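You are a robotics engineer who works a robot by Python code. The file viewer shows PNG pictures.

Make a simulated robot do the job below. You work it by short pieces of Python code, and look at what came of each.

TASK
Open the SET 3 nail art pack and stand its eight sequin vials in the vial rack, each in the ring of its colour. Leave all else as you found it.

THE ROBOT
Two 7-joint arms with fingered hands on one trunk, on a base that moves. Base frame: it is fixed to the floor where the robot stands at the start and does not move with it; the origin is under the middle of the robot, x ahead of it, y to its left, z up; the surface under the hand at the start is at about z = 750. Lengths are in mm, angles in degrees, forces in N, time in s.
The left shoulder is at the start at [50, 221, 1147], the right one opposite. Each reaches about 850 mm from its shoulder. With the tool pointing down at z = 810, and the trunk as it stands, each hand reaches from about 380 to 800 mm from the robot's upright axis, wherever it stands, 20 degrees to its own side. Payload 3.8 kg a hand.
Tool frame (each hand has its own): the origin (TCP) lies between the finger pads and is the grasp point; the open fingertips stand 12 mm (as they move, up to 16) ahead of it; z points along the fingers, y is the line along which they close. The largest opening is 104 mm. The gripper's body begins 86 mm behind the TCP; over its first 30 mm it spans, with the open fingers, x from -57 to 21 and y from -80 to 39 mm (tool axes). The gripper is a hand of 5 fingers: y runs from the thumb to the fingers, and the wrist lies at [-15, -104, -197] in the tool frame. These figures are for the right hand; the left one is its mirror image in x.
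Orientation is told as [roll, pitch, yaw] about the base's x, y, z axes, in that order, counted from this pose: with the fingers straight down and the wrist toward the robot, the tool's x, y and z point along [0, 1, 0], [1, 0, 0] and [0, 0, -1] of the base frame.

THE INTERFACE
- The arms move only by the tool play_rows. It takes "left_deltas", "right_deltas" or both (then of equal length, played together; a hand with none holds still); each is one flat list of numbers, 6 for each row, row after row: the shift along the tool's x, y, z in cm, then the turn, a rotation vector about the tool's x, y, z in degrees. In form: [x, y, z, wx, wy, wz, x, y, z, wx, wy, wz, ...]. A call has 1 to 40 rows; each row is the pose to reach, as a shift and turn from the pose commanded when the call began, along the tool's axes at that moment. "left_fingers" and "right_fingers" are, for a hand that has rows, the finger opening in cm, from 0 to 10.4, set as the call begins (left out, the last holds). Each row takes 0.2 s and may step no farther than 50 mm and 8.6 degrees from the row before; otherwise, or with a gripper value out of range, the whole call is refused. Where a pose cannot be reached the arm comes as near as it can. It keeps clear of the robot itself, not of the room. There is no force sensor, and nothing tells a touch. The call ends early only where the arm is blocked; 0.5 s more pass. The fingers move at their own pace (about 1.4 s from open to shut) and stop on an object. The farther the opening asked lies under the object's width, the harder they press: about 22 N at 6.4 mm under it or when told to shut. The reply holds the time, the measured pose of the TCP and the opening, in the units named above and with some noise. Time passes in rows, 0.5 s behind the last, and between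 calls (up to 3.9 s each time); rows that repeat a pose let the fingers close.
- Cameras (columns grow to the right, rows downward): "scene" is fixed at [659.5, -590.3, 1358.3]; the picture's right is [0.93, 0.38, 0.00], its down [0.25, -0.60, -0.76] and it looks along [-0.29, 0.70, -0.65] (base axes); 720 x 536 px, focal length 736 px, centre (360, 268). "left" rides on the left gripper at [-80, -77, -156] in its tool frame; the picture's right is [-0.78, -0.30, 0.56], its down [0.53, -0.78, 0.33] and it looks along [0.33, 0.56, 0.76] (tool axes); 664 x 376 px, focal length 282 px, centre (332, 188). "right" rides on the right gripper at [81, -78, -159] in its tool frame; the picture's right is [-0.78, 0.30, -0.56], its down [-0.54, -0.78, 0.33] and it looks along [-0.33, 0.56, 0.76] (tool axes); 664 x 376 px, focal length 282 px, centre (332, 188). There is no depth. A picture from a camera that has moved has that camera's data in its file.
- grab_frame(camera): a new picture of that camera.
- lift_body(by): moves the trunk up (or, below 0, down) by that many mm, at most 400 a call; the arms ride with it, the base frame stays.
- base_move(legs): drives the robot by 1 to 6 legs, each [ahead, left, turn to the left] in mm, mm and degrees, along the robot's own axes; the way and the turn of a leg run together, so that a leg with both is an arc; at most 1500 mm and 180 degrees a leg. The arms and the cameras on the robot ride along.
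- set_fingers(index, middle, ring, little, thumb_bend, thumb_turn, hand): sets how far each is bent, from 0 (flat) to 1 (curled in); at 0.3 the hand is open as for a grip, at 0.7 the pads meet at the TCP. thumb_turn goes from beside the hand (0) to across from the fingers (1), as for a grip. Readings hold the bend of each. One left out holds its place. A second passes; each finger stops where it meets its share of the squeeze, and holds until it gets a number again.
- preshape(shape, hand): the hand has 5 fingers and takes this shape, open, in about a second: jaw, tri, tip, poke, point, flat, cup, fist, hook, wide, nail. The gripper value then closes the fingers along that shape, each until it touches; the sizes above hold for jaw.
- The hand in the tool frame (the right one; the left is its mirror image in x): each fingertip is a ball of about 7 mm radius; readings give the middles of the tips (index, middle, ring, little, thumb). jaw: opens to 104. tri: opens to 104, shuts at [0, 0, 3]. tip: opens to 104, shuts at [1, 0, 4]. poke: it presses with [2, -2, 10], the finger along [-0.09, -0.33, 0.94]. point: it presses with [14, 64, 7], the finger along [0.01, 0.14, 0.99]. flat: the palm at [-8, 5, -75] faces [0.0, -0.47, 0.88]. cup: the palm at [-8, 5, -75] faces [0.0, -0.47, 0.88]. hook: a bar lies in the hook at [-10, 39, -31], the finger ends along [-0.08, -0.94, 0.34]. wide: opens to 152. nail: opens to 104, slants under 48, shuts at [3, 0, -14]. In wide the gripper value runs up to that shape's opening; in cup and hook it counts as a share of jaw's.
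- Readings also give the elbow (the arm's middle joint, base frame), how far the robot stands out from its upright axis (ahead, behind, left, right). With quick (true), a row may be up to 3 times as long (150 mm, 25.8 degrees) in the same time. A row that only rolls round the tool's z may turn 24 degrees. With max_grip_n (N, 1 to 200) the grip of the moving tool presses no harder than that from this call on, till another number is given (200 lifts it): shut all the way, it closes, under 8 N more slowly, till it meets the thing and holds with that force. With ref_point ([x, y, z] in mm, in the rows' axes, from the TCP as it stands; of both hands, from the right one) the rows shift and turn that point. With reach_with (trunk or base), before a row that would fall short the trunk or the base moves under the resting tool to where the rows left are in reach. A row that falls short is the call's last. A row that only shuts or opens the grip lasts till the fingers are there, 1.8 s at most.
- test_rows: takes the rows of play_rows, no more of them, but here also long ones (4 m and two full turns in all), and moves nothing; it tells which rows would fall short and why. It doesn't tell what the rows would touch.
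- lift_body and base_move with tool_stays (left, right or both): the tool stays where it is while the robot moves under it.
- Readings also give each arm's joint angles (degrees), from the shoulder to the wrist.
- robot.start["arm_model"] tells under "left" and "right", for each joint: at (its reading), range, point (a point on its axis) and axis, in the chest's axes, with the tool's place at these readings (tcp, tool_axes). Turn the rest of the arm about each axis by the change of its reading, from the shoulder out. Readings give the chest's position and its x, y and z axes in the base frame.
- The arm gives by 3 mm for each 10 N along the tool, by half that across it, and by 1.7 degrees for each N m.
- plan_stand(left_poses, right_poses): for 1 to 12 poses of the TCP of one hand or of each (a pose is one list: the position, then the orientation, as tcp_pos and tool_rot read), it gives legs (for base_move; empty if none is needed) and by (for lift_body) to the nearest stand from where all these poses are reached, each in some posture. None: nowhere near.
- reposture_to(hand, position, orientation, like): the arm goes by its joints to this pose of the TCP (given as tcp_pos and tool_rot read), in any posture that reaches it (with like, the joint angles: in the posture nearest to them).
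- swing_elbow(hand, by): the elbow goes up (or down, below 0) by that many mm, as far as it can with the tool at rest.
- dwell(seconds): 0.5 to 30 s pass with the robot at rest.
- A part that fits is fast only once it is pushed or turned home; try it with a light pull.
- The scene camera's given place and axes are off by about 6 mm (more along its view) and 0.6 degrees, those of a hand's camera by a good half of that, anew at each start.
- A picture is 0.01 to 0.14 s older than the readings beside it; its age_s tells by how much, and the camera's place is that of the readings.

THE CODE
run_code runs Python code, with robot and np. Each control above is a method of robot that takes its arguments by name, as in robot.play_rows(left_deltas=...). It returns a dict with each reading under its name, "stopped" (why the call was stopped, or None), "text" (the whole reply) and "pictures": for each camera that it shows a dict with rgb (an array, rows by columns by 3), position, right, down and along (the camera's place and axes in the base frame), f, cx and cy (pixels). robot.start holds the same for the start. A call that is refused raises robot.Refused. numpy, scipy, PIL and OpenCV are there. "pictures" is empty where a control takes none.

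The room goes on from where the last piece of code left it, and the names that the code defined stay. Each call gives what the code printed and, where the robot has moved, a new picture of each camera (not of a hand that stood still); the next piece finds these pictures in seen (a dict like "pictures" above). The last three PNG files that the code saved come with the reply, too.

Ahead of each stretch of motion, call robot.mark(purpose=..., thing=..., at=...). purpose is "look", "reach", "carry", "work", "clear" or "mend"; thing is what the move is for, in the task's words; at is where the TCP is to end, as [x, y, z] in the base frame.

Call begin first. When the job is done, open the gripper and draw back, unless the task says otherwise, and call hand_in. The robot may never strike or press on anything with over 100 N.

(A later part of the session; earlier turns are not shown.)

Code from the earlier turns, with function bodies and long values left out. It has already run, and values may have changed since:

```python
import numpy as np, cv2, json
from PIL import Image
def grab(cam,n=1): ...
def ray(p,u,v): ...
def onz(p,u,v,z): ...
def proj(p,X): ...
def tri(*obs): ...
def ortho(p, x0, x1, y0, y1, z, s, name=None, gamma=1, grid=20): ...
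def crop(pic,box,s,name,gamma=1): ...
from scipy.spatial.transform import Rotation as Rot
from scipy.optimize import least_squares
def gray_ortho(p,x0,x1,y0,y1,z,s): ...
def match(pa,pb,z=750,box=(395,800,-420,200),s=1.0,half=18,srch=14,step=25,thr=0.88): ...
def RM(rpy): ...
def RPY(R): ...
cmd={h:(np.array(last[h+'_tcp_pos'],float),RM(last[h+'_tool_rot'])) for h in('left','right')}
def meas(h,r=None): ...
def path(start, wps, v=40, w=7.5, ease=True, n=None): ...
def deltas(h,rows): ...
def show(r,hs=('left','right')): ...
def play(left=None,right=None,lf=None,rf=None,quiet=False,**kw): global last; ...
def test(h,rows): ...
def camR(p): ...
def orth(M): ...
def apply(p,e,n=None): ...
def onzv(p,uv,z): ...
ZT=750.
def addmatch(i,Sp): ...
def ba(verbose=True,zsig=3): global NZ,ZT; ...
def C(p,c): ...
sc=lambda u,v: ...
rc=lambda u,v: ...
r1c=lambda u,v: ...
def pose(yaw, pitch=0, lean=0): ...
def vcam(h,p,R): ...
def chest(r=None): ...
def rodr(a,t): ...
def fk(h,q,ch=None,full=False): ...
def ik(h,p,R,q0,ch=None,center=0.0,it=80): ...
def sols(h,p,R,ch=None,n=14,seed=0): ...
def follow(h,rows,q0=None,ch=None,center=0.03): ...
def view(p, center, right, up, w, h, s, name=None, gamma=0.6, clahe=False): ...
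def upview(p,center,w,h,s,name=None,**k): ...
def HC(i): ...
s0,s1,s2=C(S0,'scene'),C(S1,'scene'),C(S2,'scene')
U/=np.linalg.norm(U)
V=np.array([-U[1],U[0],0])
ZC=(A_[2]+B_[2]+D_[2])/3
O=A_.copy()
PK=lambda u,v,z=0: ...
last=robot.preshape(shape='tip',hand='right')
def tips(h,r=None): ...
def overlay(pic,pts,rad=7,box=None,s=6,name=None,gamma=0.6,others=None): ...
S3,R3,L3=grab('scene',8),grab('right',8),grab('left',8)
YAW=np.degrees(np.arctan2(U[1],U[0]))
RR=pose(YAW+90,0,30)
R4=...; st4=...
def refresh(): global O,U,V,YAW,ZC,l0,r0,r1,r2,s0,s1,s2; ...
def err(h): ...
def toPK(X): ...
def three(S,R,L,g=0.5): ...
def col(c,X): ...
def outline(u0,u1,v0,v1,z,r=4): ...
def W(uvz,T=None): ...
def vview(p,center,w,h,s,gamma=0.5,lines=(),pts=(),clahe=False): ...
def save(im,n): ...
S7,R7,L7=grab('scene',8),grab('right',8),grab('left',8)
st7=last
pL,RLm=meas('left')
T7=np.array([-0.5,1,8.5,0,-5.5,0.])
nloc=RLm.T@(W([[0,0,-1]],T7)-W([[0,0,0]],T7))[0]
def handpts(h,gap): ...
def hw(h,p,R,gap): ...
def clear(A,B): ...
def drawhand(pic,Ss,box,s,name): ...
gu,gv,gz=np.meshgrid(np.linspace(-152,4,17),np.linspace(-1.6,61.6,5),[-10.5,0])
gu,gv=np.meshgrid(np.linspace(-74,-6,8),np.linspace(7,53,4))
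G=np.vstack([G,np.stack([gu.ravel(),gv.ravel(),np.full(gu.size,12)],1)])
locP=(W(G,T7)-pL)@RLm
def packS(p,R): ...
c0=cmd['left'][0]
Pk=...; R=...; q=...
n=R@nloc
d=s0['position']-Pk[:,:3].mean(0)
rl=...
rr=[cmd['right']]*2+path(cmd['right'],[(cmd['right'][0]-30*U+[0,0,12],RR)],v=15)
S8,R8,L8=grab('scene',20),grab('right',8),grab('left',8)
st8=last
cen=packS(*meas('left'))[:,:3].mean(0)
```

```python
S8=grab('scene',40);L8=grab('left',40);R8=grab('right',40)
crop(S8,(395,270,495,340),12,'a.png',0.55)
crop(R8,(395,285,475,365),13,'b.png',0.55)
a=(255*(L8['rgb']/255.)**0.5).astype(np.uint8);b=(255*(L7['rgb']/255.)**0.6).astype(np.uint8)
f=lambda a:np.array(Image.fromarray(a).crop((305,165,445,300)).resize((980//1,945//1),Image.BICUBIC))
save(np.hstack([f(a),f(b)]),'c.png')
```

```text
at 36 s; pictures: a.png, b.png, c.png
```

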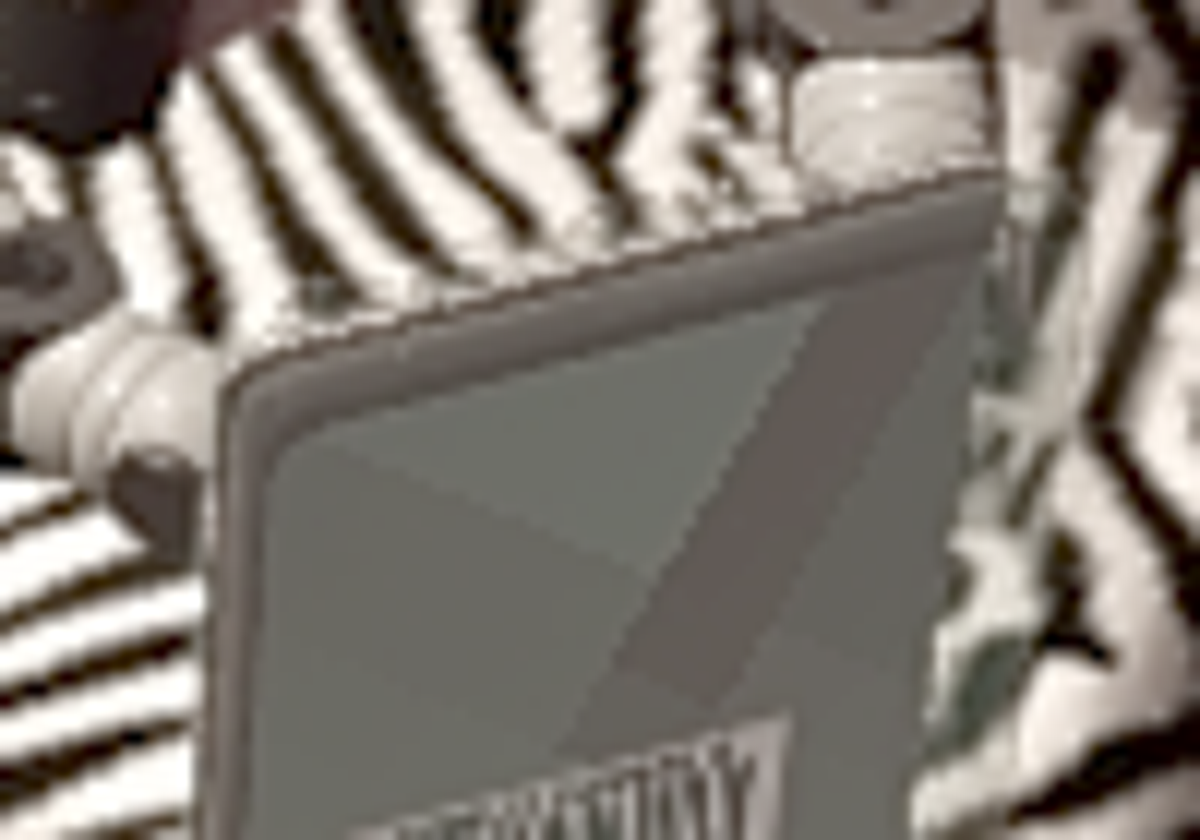

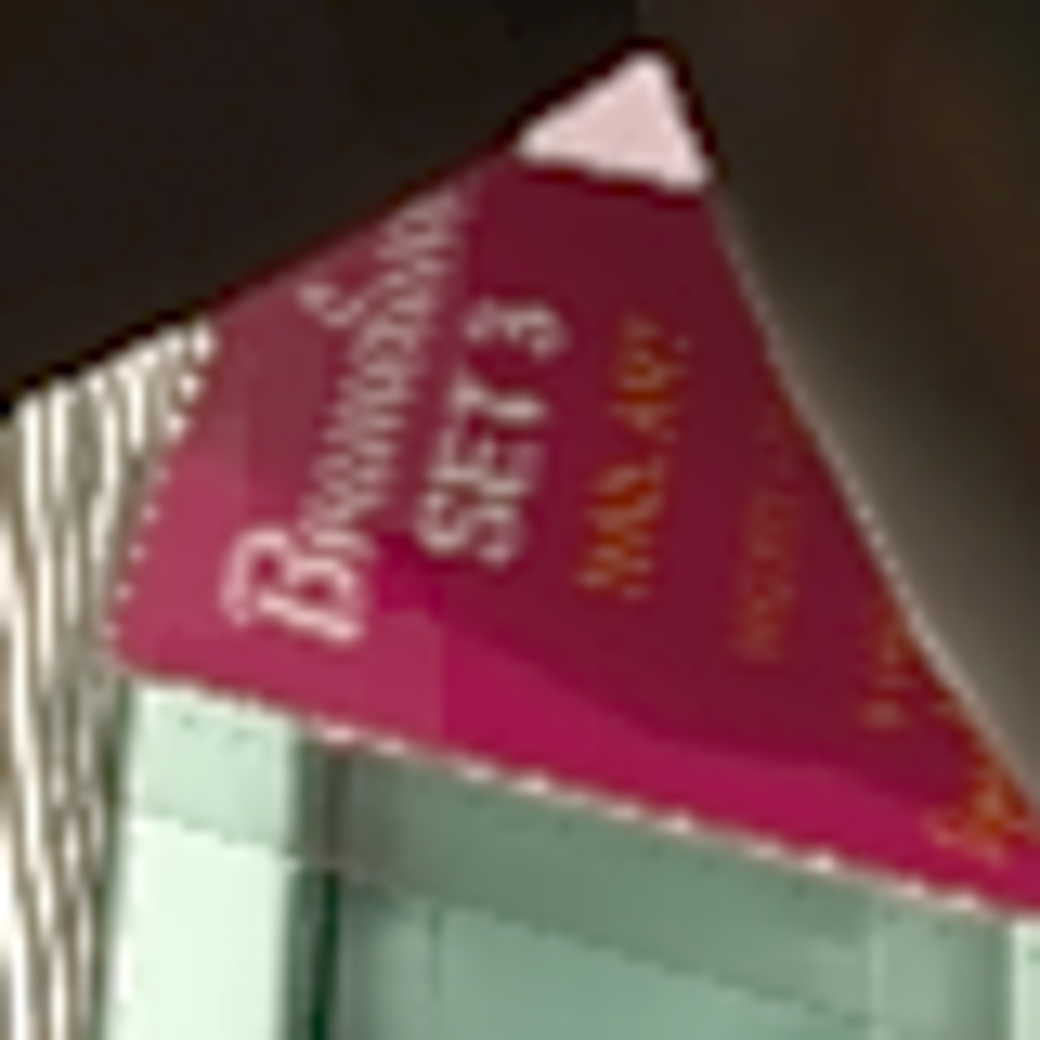

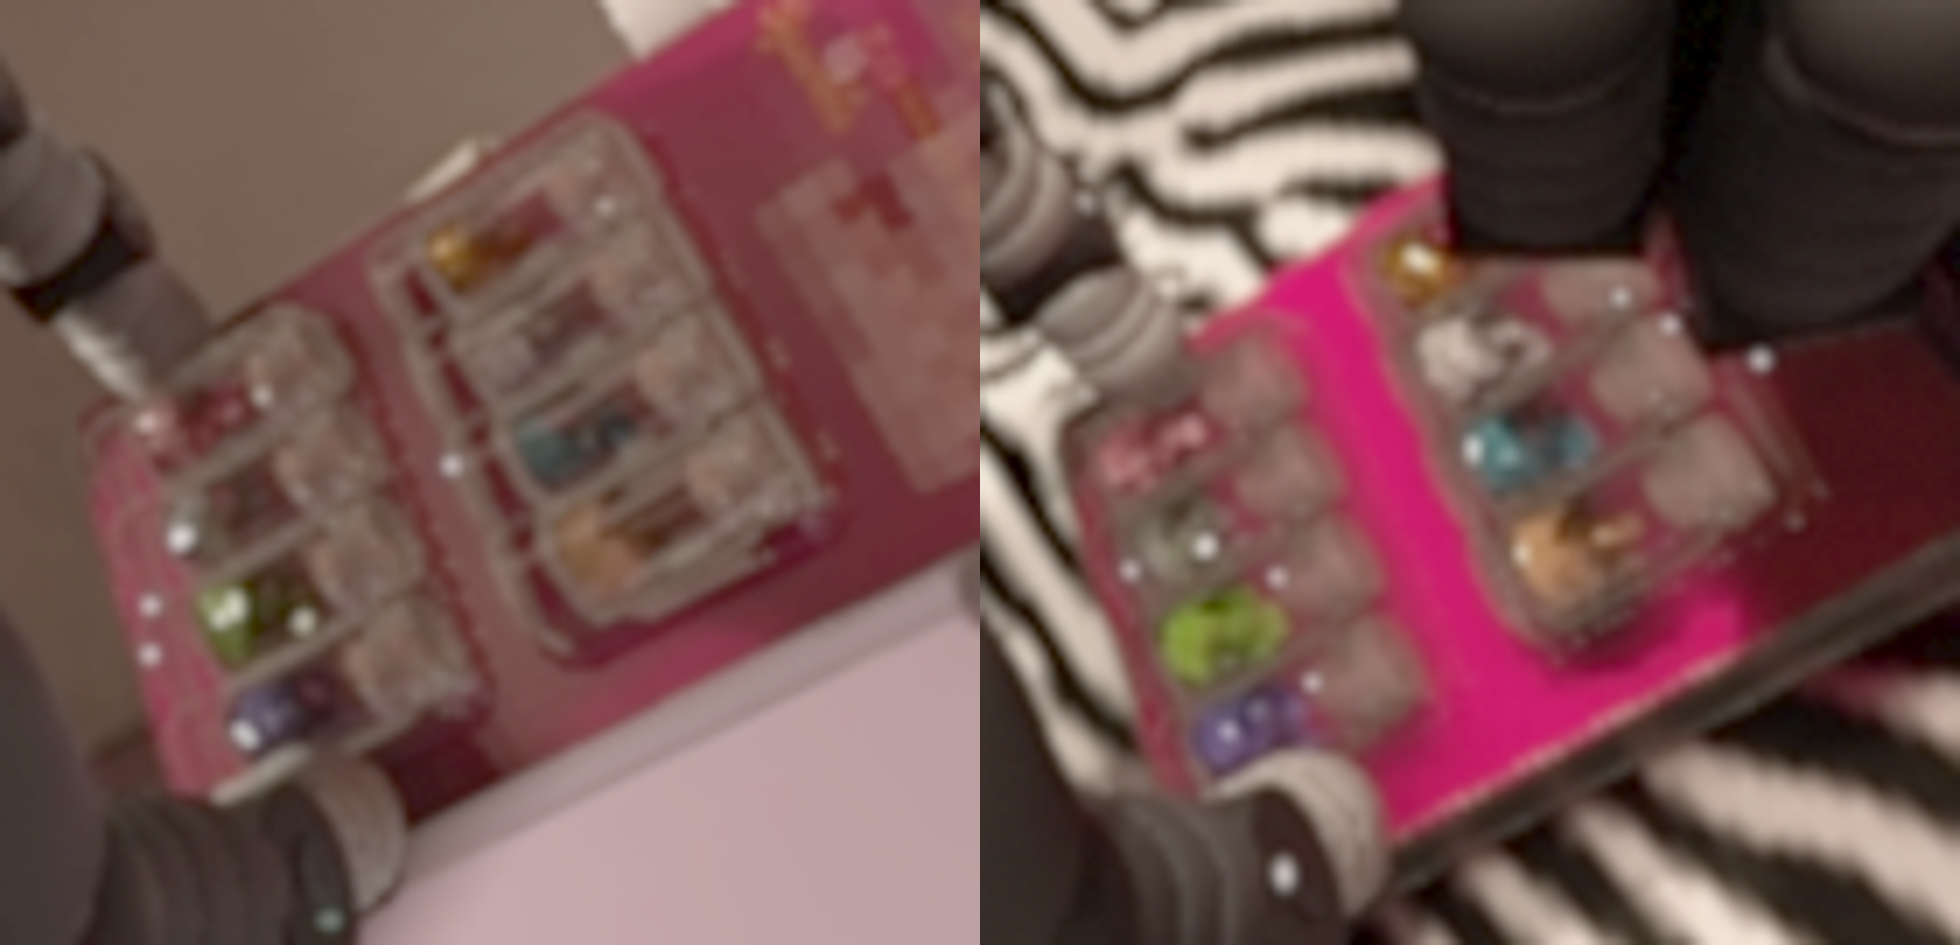

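```python
from scipy.ndimage import map_coordinates
def pinkmap(p):
    a=p['rgb'].astype(np.float32);return np.clip((a[...,0]-a[...,1])/(a[...,0]+a[...,1]+25),0,0.45)
def edgepts():
    E_=[]
    for u in np.arange(-142,-5,4.): E_+=[(u,0,0,-1),(u,60,0,1)]
    for v in np.arange(6,55,3.): E_+=[(-148,v,-1,0),(0,v,1,0)]
    return np.array(E_)
EP=edgepts()
def fitcard(pics,o,Rp,rng=(5,3,1.5),flat=False,verbose=True):
    # o,Rp: pack frame (origin at the dark corner; axes u,v,up)
    c=np.array([-74,30,0.]);P3=np.c_[EP[:,:2],np.zeros(len(EP))];N3=np.c_[EP[:,2:],np.zeros(len(EP))]
    maps=[pinkmap(p) for p in pics]
    for rr_ in rng:
        obs=[]
        for p,m in zip(pics,maps):
            X=o+P3@Rp.T;Nw=N3@Rp.T;ts=np.linspace(-rr_-1.5,rr_+1.5,41)
            uv=proj(p,X[:,None]+ts[None,:,None]*Nw[:,None]);pr=map_coordinates(m,[uv[...,1]-.5,uv[...,0]-.5],order=1,cval=np.nan)
            for i in range(len(X)):
                y=pr[i]
                if np.isnan(y).any() or y[:4].mean()<0.3 or y[-4:].mean()>0.22: continue
                mid=(y[:4].mean()+y[-4:].mean())/2;k=np.argmax(y<mid);f=(y[k-1]-mid)/(y[k-1]-y[k]+1e-9)
                obs.append((p,i,uv[i,k-1]*(1-f)+uv[i,k]*f))
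        def res(x,pri=True):
            Q=Rp@Rot.from_rotvec(np.radians(x[3:])).as_matrix();oo=o+Rp@c+x[:3]-Q@c;out=[]
            for p,i,uv in obs:
                tn=np.array([-N3[i,1],N3[i,0],0]);a,b=proj(p,[oo+Q@P3[i],oo+Q@(P3[i]+tn)]);d=(b-a)/np.linalg.norm(b-a)
                out.append(d[0]*(uv-a)[1]-d[1]*(uv-a)[0])
            w=np.array([.05,.05,50,50,50,.05]) if flat else np.full(6,.05)
            return np.r_[out,x*w] if pri else np.array(out)
        x=least_squares(res,np.zeros(6),loss='soft_l1',f_scale=0.4).x;e=res(x,False)
        Q=Rp@Rot.from_rotvec(np.radians(x[3:])).as_matrix();o=o+Rp@c+x[:3]-Q@c;Rp=Q
    if verbose: print('edges',len(obs),'median',np.median(abs(e)).round(2))
    return o,Rp
o7=W([[0,0,0]],T7)[0];R7p=np.stack([W([e],T7)[0]-o7 for e in np.eye(3)],1)
pl8,Rl8=meas('left',st8);o8=pl8+Rl8@RLm.T@(o7-pL);R8p=Rl8@RLm.T@R7p
o8,R8p=fitcard([C(L8,'left'),C(R8,'right')],o8,R8p,rng=(6,4,2,1.5))
oH,RH=Rl8.T@(o8-pl8),Rl8.T@R8p;print('pack in left hand',oH,RH,'tips in pack frame',(tips('left',st8)[[0,4]]-o8)@R8p)
o7f,R7f=fitcard([C(L7,'left'),C(R7,'right'),C(S7,'scene')],o7,R7p);print(RLm.T@(o7f-pL),RLm.T@R7f,(tips('left',st7)[[0,4]]-o7f)@R7f,(tips('right',st7)[[0,4]]-o7f)@R7f)
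ol=[o8+outline(-148,0,0,60,0)@R8p.T,o8+outline(-152.5,4.5,-1.6,61.6,-10.5)@R8p.T]
cen=o8+R8p@[-74,30,0]
save(np.hstack([vview(C(L8,'left'),cen,100,180,6,lines=ol),vview(C(S8,'scene'),cen,100,180,6,lines=ol)]),'a.png')
```

```text
edges 103 median 0.26
pack in left hand [18.08 30.59 13.17] [[ 1.    0.01  0.  ]
 [ 0.01 -1.    0.01]
 [ 0.   -0.01 -1.  ]] tips in pack frame [[-19.42   1.81   9.54]
 [-19.04  59.42   9.46]]
edges 120 median 0.59
[20.06 27.66 16.46] [[ 1.   -0.01  0.  ]
 [-0.01 -1.    0.03]
 [ 0.   -0.03 -1.  ]] [[-20.4    0.99  11.66]
 [-19.59  57.21  11.76]] [[-98.11  62.55  -3.92]
 [-98.31  -8.62  -1.35]]
at 36 s; pictures: a.png
```

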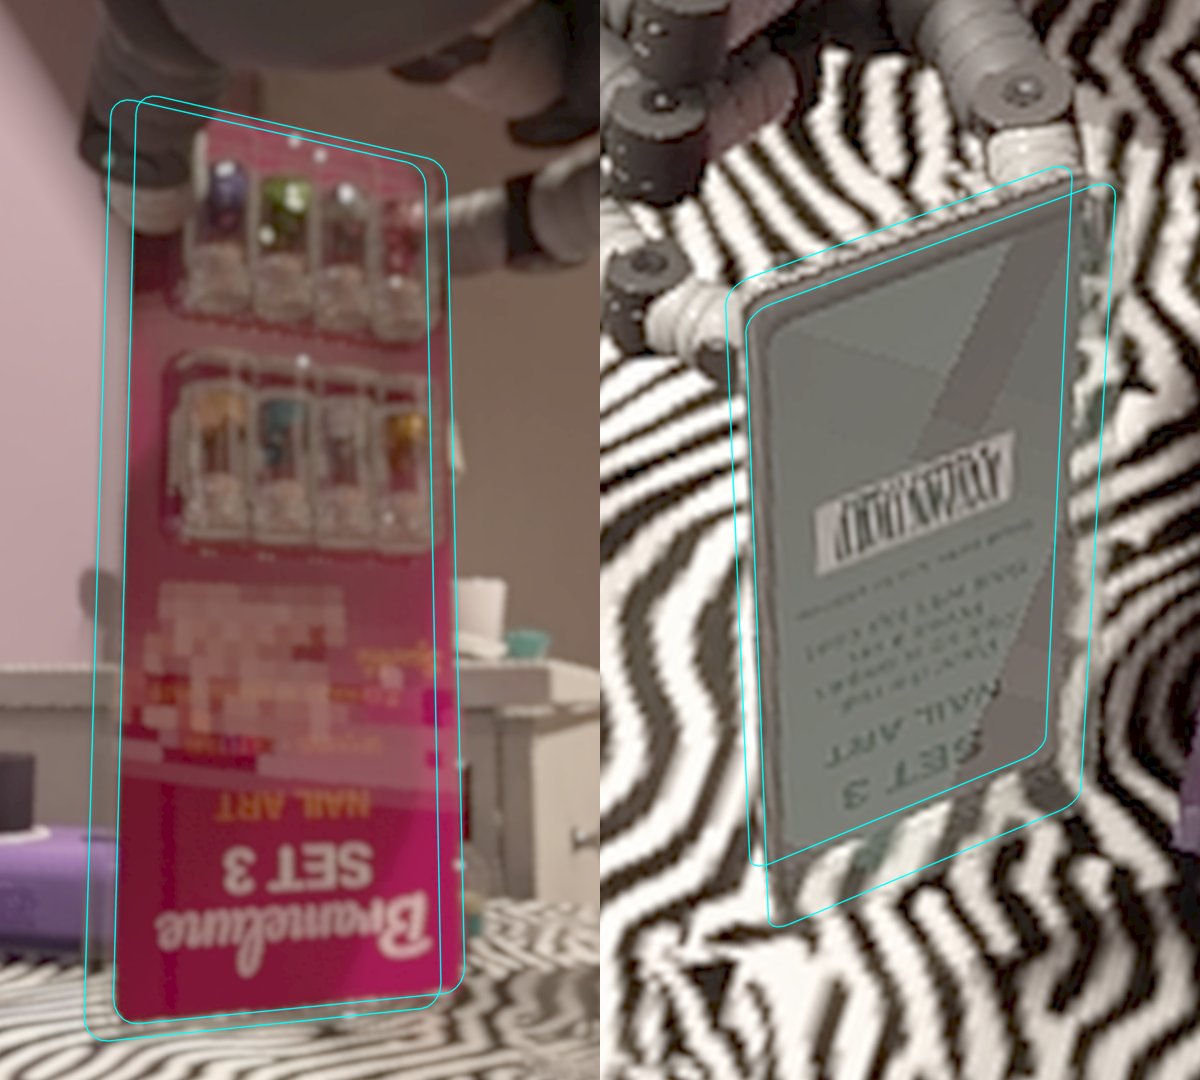

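```python
def setpack(cx,cy,az):
    global O,U,V,YAW
    YAW=az;U=np.array([np.cos(np.radians(az)),np.sin(np.radians(az)),0]);V=np.array([-U[1],U[0],0]);O=np.array([cx,cy,ZC])+74*U-30*V
O0,U0,V0=O.copy(),U.copy(),V.copy()
for az,cx,cy in((7,476,-100),(0,476,-100),(7,470,-110)):
    setpack(cx,cy,az)
    for uh,lr,ll in((-65,30,10),(-65,35,10),(-70,35,5),(-60,35,15)):
        RR=pose(az+90,0,lr);RL=pose(az-90,0,ll);pr=PK(uh,30,1.5);pl=PK(-19,30,17)
        Hr=hw('right',pr,RR,57);Hl=hw('left',pl,RL,43)
        rr=path(cmd['right'],[(PK(uh-30,30,12),RR),(pr,RR)]);q,w,mg=follow('right',rr)
        t=robot.test_rows(right_deltas=deltas('right',rr))['text'].split('\n')[0][:110]
        rl=path(cmd['left'],[(PK(0,30,110),pose(az-100,0,-30)),(pl,RL)]);q2,w2,mg2=follow('left',rl)
        print(az,(uh,lr,ll),'hands',round(clear(Hr,Hl)),'R',q.round(0),t,'| L',q2.round(0),round(w2))
```

```text
7 (-65, 30, 10) hands 20 R [-65. 144.  29. 107. -94.  -8. 141.] every row is in reach | L [ 62.   1. -53.  51.  74. -71. -47.] 0
7 (-65, 35, 10) hands 25 R [-66. 143.  29. 109. -70. -12. 112.] every row is in reach | L [ 62.   1. -53.  51.  74. -71. -47.] 0
7 (-70, 35, 5) hands 26 R [-66. 142.  29. 110. -67. -12. 108.] every row is in reach | L [ 59.   4. -54.  59.  70. -69. -45.] 0
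7 (-60, 35, 15) hands 24 R [-66. 143.  29. 108. -73. -12. 115.] every row is in reach | L [ 65.  -2. -52.  42.  78. -74. -50.] 0
0 (-65, 30, 10) hands 20 R [-66. 143.  32. 109. -40.  -9.  90.] every row is in reach | L [ 67.  -3. -57.  42.  81. -73. -57.] 0
0 (-65, 35, 10) hands 25 R [-66. 143.  30. 111. -41. -16.  88.] every row is in reach | L [ 67.  -3. -57.  42.  81. -73. -57.] 0
0 (-70, 35, 5) hands 26 R [-66. 143.  30. 112. -39. -17.  86.] every row is in reach | L [ 64.   1. -58.  51.  77. -70. -54.] 0
0 (-60, 35, 15) hands 24 R [-66. 144.  30. 110. -42. -16.  90.] every row is in reach | L [ 71.  -9. -56.  27.  85. -76. -62.] 0
7 (-65, 30, 10) hands 20 R [-64. 143.  28. 108. -96.  -9. 141.] every row is in reach | L [ 61.   0. -53.  52.  73. -71. -46.] 0
7 (-65, 35, 10) hands 25 R [-66. 140.  30. 110. -72. -11. 111.] every row is in reach | L [ 61.   0. -53.  52.  73. -71. -46.] 0
7 (-70, 35, 5) hands 26 R [-66. 139.  30. 111. -69. -11. 107.] every row is in reach | L [ 59.   3. -54.  60.  69. -68. -44.] 0
7 (-60, 35, 15) hands 24 R [-66. 140.  29. 109. -74. -11. 115.] every row is in reach | L [ 64.  -3. -53.  43.  77. -73. -49.] 0
at 36 s; pictures: scene
```

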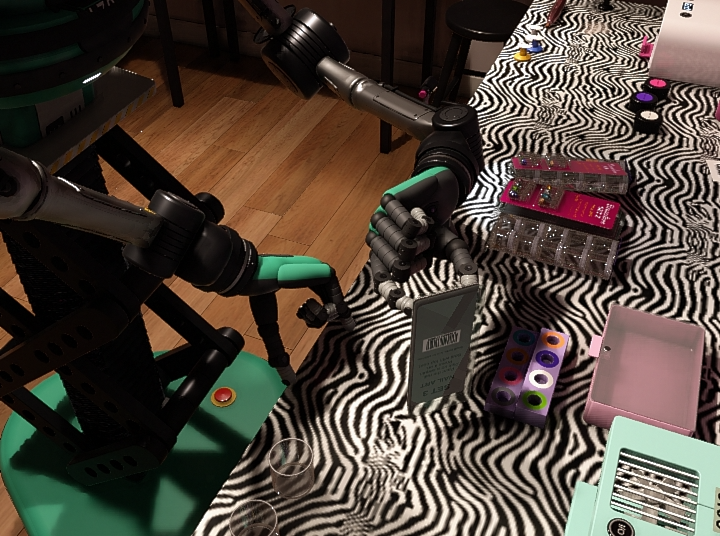

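```python
setpack(476,-104,4)
locP=oH+G@RH.T
RR=pose(YAW+90,0,35);RL=pose(YAW-90,0,0)
def left_for(o,R=None):
    R=RL if R is None else R
    return o-R@oH
pl=left_for(PK(0,0,5.5))-np.array([-0.5,-0.8,0.5])
pr=PK(-67,30,2.0)-np.array([-1.2,0.8,2.0])
rl=path(cmd['left'],[(np.array([555,-125,905.]),pose(-118,0,-52)),(pl+18*U+[0,0,70],pose(-96,0,-20)),(pl+8*U+[0,0,12],pose(YAW-90,0,-1)),(pl,RL)],v=28,w=8)
n=len(rl)
rr=path(cmd['right'],[(PK(-170,30,22),pose(YAW+88,0,32))],n=8)
rr+=[rr[-1]]*(n-2-len(rr));rr+=path(rr[-1],[(PK(-100,30,14),RR),(pr,RR)],v=22)
rl+=[rl[-1]]*(len(rr)-n)
for (p,R),(p2,R2_) in zip(rl,rr):
    Pk=packS(p,R);Hr=hw('right',p2,R2_,83)
    print(p.round(0),p2.round(0),'minz',round(Pk[:,2].min()-ZT,1),'pack-right',round(clear(Pk,Hr)),'hands',round(clear(hw('left',p,R,43),Hr)))
t=robot.test_rows(left_deltas=deltas('left',rl),right_deltas=deltas('right',rr))['text'];print(t)
```

```text
[ 546. -134.  920.] [ 408. -103.  770.] minz 37.0 pack-right 107 hands 59
[ 548. -132.  917.] [ 404. -104.  772.] minz 33.5 pack-right 105 hands 65
[ 550. -130.  914.] [ 400. -105.  774.] minz 31.6 pack-right 100 hands 72
[ 551. -129.  911.] [ 395. -106.  775.] minz 31.7 pack-right 95 hands 80
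[ 553. -127.  908.] [ 391. -108.  777.] minz 33.8 pack-right 89 hands 89
[ 555. -125.  905.] [ 387. -109.  779.] minz 36.6 pack-right 83 hands 98
[ 554. -120.  894.] [ 382. -110.  780.] minz 33.6 pack-right 77 hands 103
[ 553. -114.  883.] [ 380. -111.  781.] minz 31.1 pack-right 69 hands 104
[ 552. -109.  871.] [ 380. -111.  781.] minz 30.0 pack-right 61 hands 103
[ 551. -104.  860.] [ 380. -111.  781.] minz 30.2 pack-right 53 hands 103
[550. -98. 849.] [ 380. -111.  781.] minz 30.9 pack-right 46 hands 103
[547. -98. 829.] [ 380. -111.  781.] minz 25.7 pack-right 36 hands 97
[544. -98. 809.] [ 380. -111.  781.] minz 20.1 pack-right 26 hands 92
[540. -98. 788.] [ 391. -110.  780.] minz 14.3 pack-right 12 hands 82
[532. -99. 777.] [ 412. -108.  777.] minz 5.2 pack-right 10 hands 65
[532. -99. 777.] [ 433. -107.  775.] minz 5.2 pack-right 9 hands 59
[532. -99. 777.] [ 454. -106.  771.] minz 5.2 pack-right 8 hands 46
[532. -99. 777.] [ 474. -105.  763.] minz 5.2 pack-right 8 hands 30
[532. -99. 777.] [ 484. -104.  759.] minz 5.2 pack-right 1 hands 21
every row is in reach
left fingertips at the last pose, as now bent (base frame): [[533.0, -127.0, 773.0], [541.0, -96.0, 836.0], [557.0, -93.0, 843.0], [569.0, -91.0, 847.0], [530.0, -70.0, 774.0]]
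right fingertips at the last pose, as now bent (base frame): [[481.0, -55.0, 757.0], [463.0, -109.0, 805.0], [472.0, -112.0, 820.0], [477.0, -112.0, 832.0], [488.0, -154.0, 758.0]]
at 36 s; pictures: scene
```

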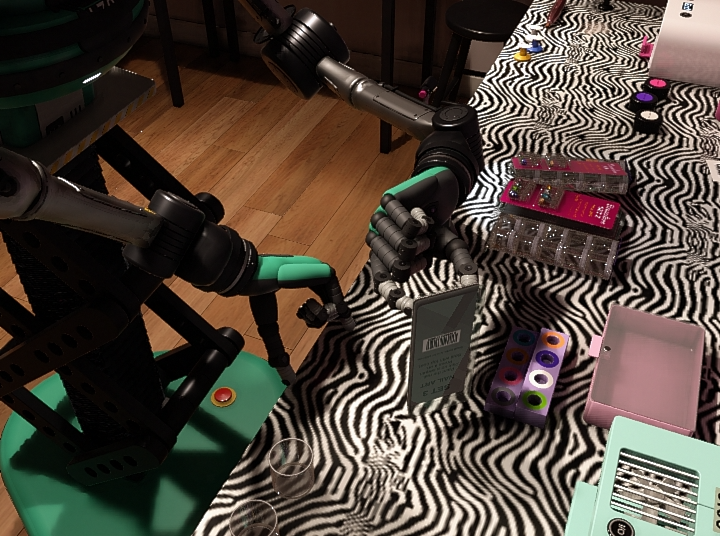

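```python
crop(S8,(355,180,485,320),8,'a.png',0.45)
crop(S8,(245,250,375,390),8,'b.png',0.35)
crop(R4,(325,130,445,260),9,'c.png',0.35)
```

```text
at 36 s; pictures: a.png, b.png, c.png
```

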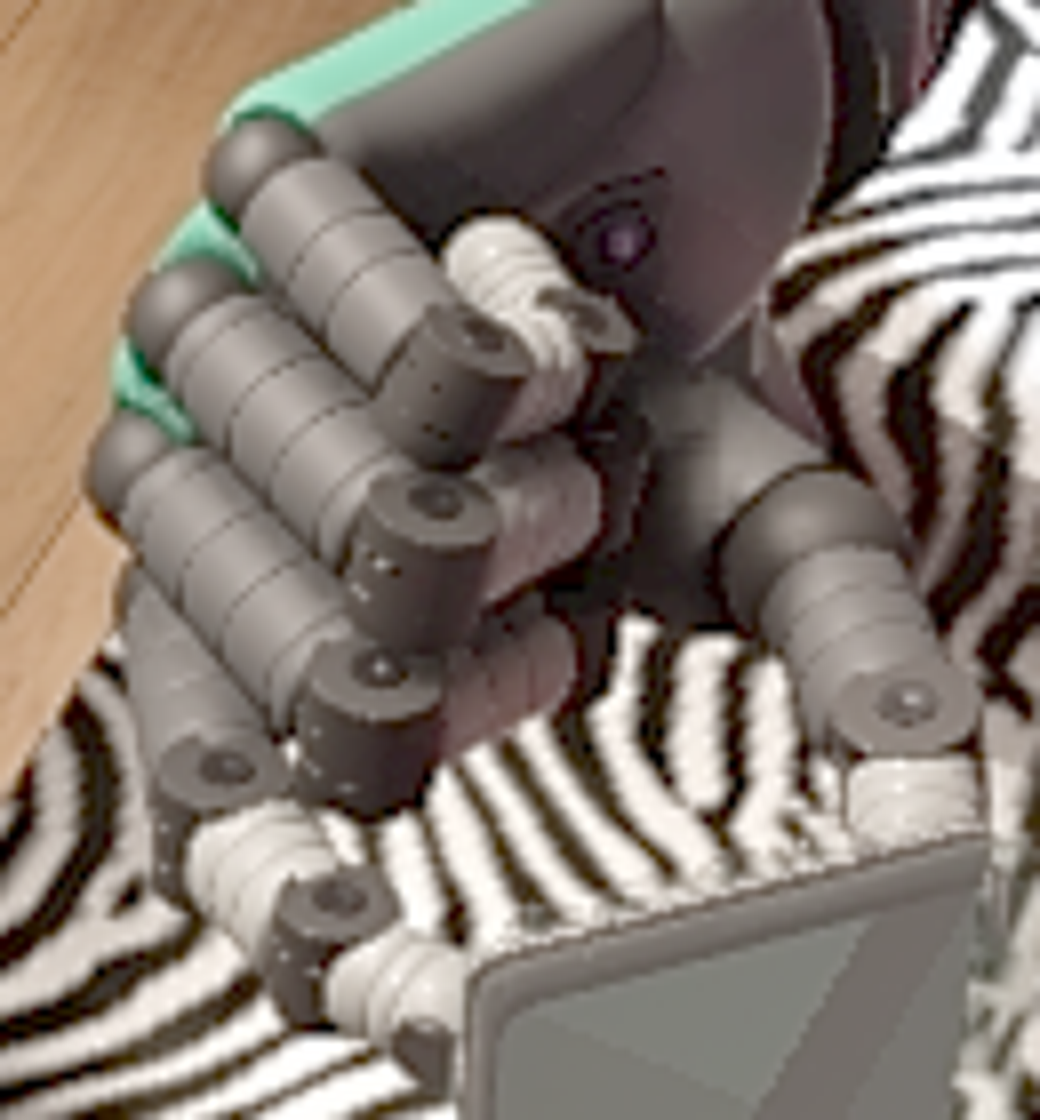

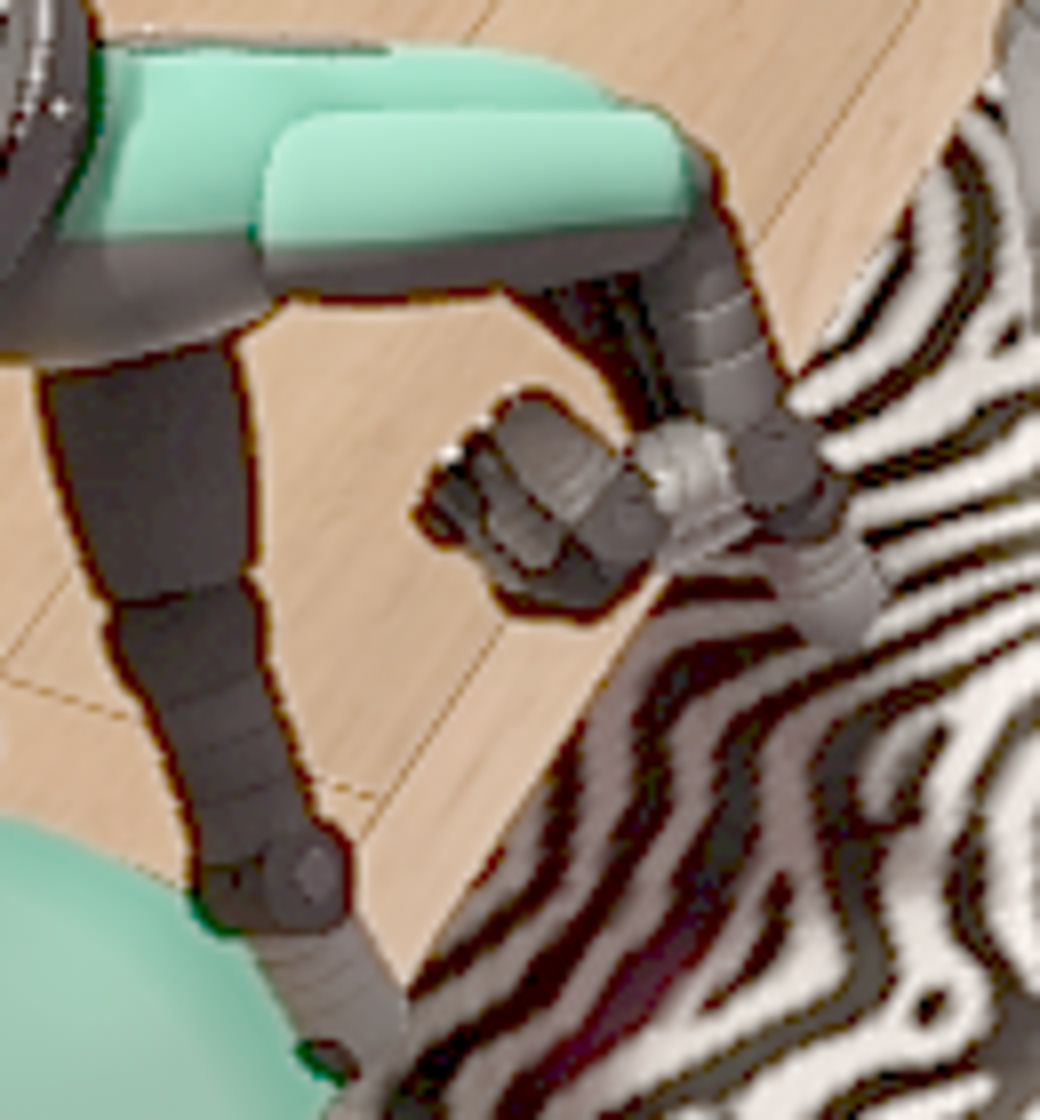

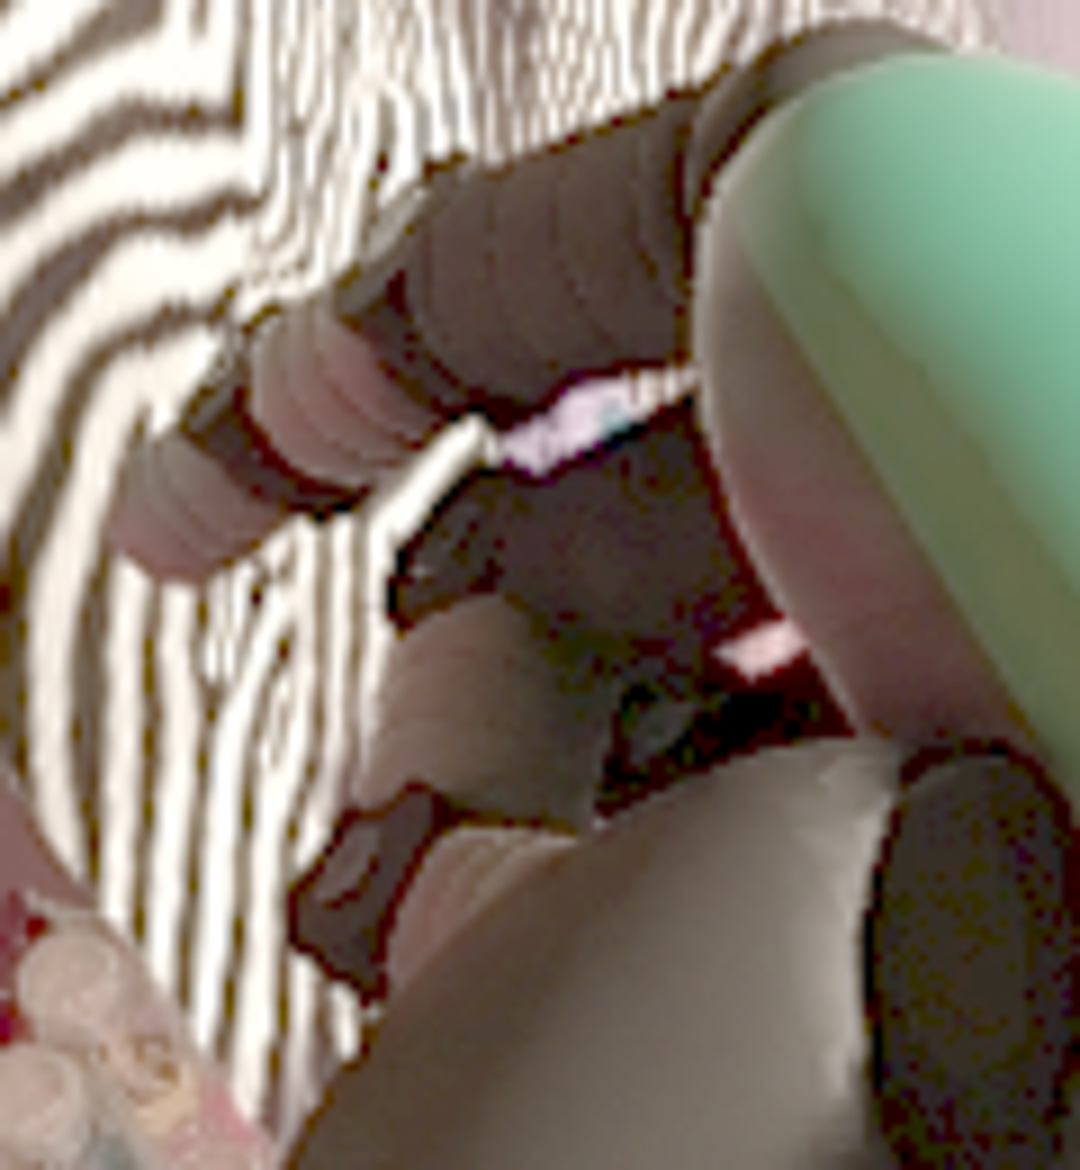

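```python
def intool(pic,u,v,h,st,x):
    p,R=meas(h,st);o,d=ray(pic,u,v);o=R.T@(o-p);d=R.T@d;return o+d*(x-o[0])/d[0]
s8=C(S8,'scene')
for n,u,v,x in[('iPIP',222,770,3),('iDIP',335,900,5),('mPIP',378,668,20),('rPIP',432,500,36),('lPIP',482,338,51),('lDIP',592,320,46),('tIP',905,700,8),('mMCP',135,460,15),('lMCP',262,165,50)]:
    print(n,intool(s8,355+u/8,180+v/8,'left',st8,x))
for n,u,v,x in[('lPIP',778,465,-51),('lDIP',625,520,-46),('tIP',312,872,-8)]:
    print('R',n,intool(s8,245+u/8,250+v/8,'right',st8,x))
r4=C(R4,'right')
for n,u,v,x in[('mDIP',360,865,-2),('mPIP',440,540,-4)]:
    print('Rc',n,intool(r4,325+u/9,130+v/9,'right',st4,x))
```

```text
iPIP [  3.    38.05 -33.64]
iDIP [ 5.   34.09 -8.7 ]
mPIP [ 20.    23.01 -26.79]
rPIP [ 36.    14.83 -33.97]
lPIP [ 51.     7.14 -41.15]
lDIP [ 46.    -7.95 -45.97]
tIP [  8.   -35.97 -15.94]
mMCP [ 15.    34.74 -73.37]
lMCP [ 50.    18.77 -78.17]
R lPIP [-51.    14.27 -40.47]
R lDIP [-46.    -7.33 -45.92]
R tIP [ -8.   -49.42 -17.71]
Rc mDIP [ -2.     4.32 -31.12]
Rc mPIP [ -4.    34.64 -27.04]
at 36 s; pictures: none, as the robot has not moved
```

```python
pr=PK(-75,30,2.0)-np.array([-1.2,0.8,2.0])
rr=path(cmd['right'],[(PK(-165,30,22),pose(YAW+88,0,32))],n=8)
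rr+=[rr[-1]]*(n-2-len(rr));rr+=path(rr[-1],[(PK(-100,30,14),RR),(pr,RR)],v=22)
rl=rl[:n]
robot.mark(purpose='carry',thing='SET 3 nail art pack',at=[float(x) for x in pl])
r=play(left=rl,right=rr)
def snap(n=8):
    return dict(S=grab('scene',n),R=grab('right',n),L=grab('left',n),st=last)
def cams(F): return [C(F['S'],'scene'),C(F['R'],'right'),C(F['L'],'left')]
F9=snap()
RP=lambda:np.stack([U,V,[0,0,1]],1)
o9,R9p=fitcard(cams(F9),PK(0,0,5.5),RP())
print('corner',toPK(o9),'rot',np.degrees(Rot.from_matrix(RP().T@R9p).as_rotvec()))
print((tips('left')[[0,4]]-o9)@R9p,(tips('right')[[0,4]]-o9)@R9p)
def look3(F,o,Rp,g=0.5,lines=True):
    ol=[o+outline(-148,0,0,60,0)@Rp.T] if lines else []
    s,r_,l=cams(F)
    save(vview(s,o+Rp@[-70,30,0],170,120,7,g,ol),'a.png');save(vview(r_,o+Rp@[-90,30,0],130,90,9,g,ol),'b.png');save(vview(l,o+Rp@[-45,30,0],140,100,8,g,ol),'c.png')
look3(F9,o9,R9p)
```

```text
Traceback (most recent call last):
  File "code41", line 4, in <module>
    rr+=[rr[-1]]*(n-2-len(rr));rr+=path(rr[-1],[(PK(-100,30,14),RR),(pr,RR)],v=22)
                  ~^~
TypeError: unsupported operand type(s) for -: 'str' and 'int'
at 36 s; pictures: none, as the robot has not moved
```

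```python
rl=path(cmd['left'],[(np.array([555,-125,905.]),pose(-118,0,-52)),(pl+18*U+[0,0,70],pose(-96,0,-20)),(pl+8*U+[0,0,12],pose(YAW-90,0,-1)),(pl,RL)],v=28,w=8)
n=len(rl)
pr=PK(-75,30,2.0)-np.array([-1.2,0.8,2.0])
rr=path(cmd['right'],[(PK(-165,30,22),pose(YAW+88,0,32))],n=8)
rr+=[rr[-1]]*(n-2-len(rr));rr+=path(rr[-1],[(PK(-100,30,14),RR),(pr,RR)],v=22)
robot.mark(purpose='carry',thing='SET 3 nail art pack',at=[float(x) for x in pl])
r=play(left=rl,right=rr)
def snap(n=8):
    return dict(S=grab('scene',n),R=grab('right',n),L=grab('left',n),st=last)
def cams(F): return [C(F['S'],'scene'),C(F['R'],'right'),C(F['L'],'left')]
F9=snap()
RP=lambda:np.stack([U,V,[0,0,1]],1)
def look3(F,o,Rp,g=0.5,lines=True):
    ol=[o+outline(-148,0,0,60,0)@Rp.T] if lines else []
    s,r_,l=cams(F)
    save(vview(s,o+Rp@[-70,30,0],170,120,7,g,ol),'a.png');save(vview(r_,o+Rp@[-90,30,0],130,90,9,g,ol),'b.png');save(vview(l,o+Rp@[-45,30,0],140,100,8,g,ol),'c.png')
o9,R9p=fitcard(cams(F9),PK(0,0,5.5),RP())
print('corner',toPK(o9),'rot',np.degrees(Rot.from_matrix(RP().T@R9p).as_rotvec()))
print((tips('left')[[0,4]]-o9)@R9p,(tips('right')[[0,4]]-o9)@R9p)
look3(F9,o9,R9p)
```

```text
t 40.6 stopped None
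left [533.3 -99.5 776.7] [  0.   -0.1 -86. ] gap 39.9 err [ 1.06 -0.79 -0.44] J [63.0, 6.6, -62.5, 62.1, 74.5, -63.1, -45.5]
right [ 475.2 -104.1  760.5] [-35.   -0.1  94. ] gap 83.8 err [-1.    0.77  1.53] J [-66.1, 139.4, 30.3, 112.4, -50.3, -12.6, 91.5]
edges 128 median 0.61
corner [2.69 2.09 1.55] rot [ 2.47 -0.81  0.76]
[[-19.34   0.89  12.48]
 [-18.38  58.17  10.8 ]] [[-74.55  77.32  -4.84]
 [-76.3  -22.36  -0.03]]
at 41 s; pictures: scene, right, left, a.png, b.png, c.png
```

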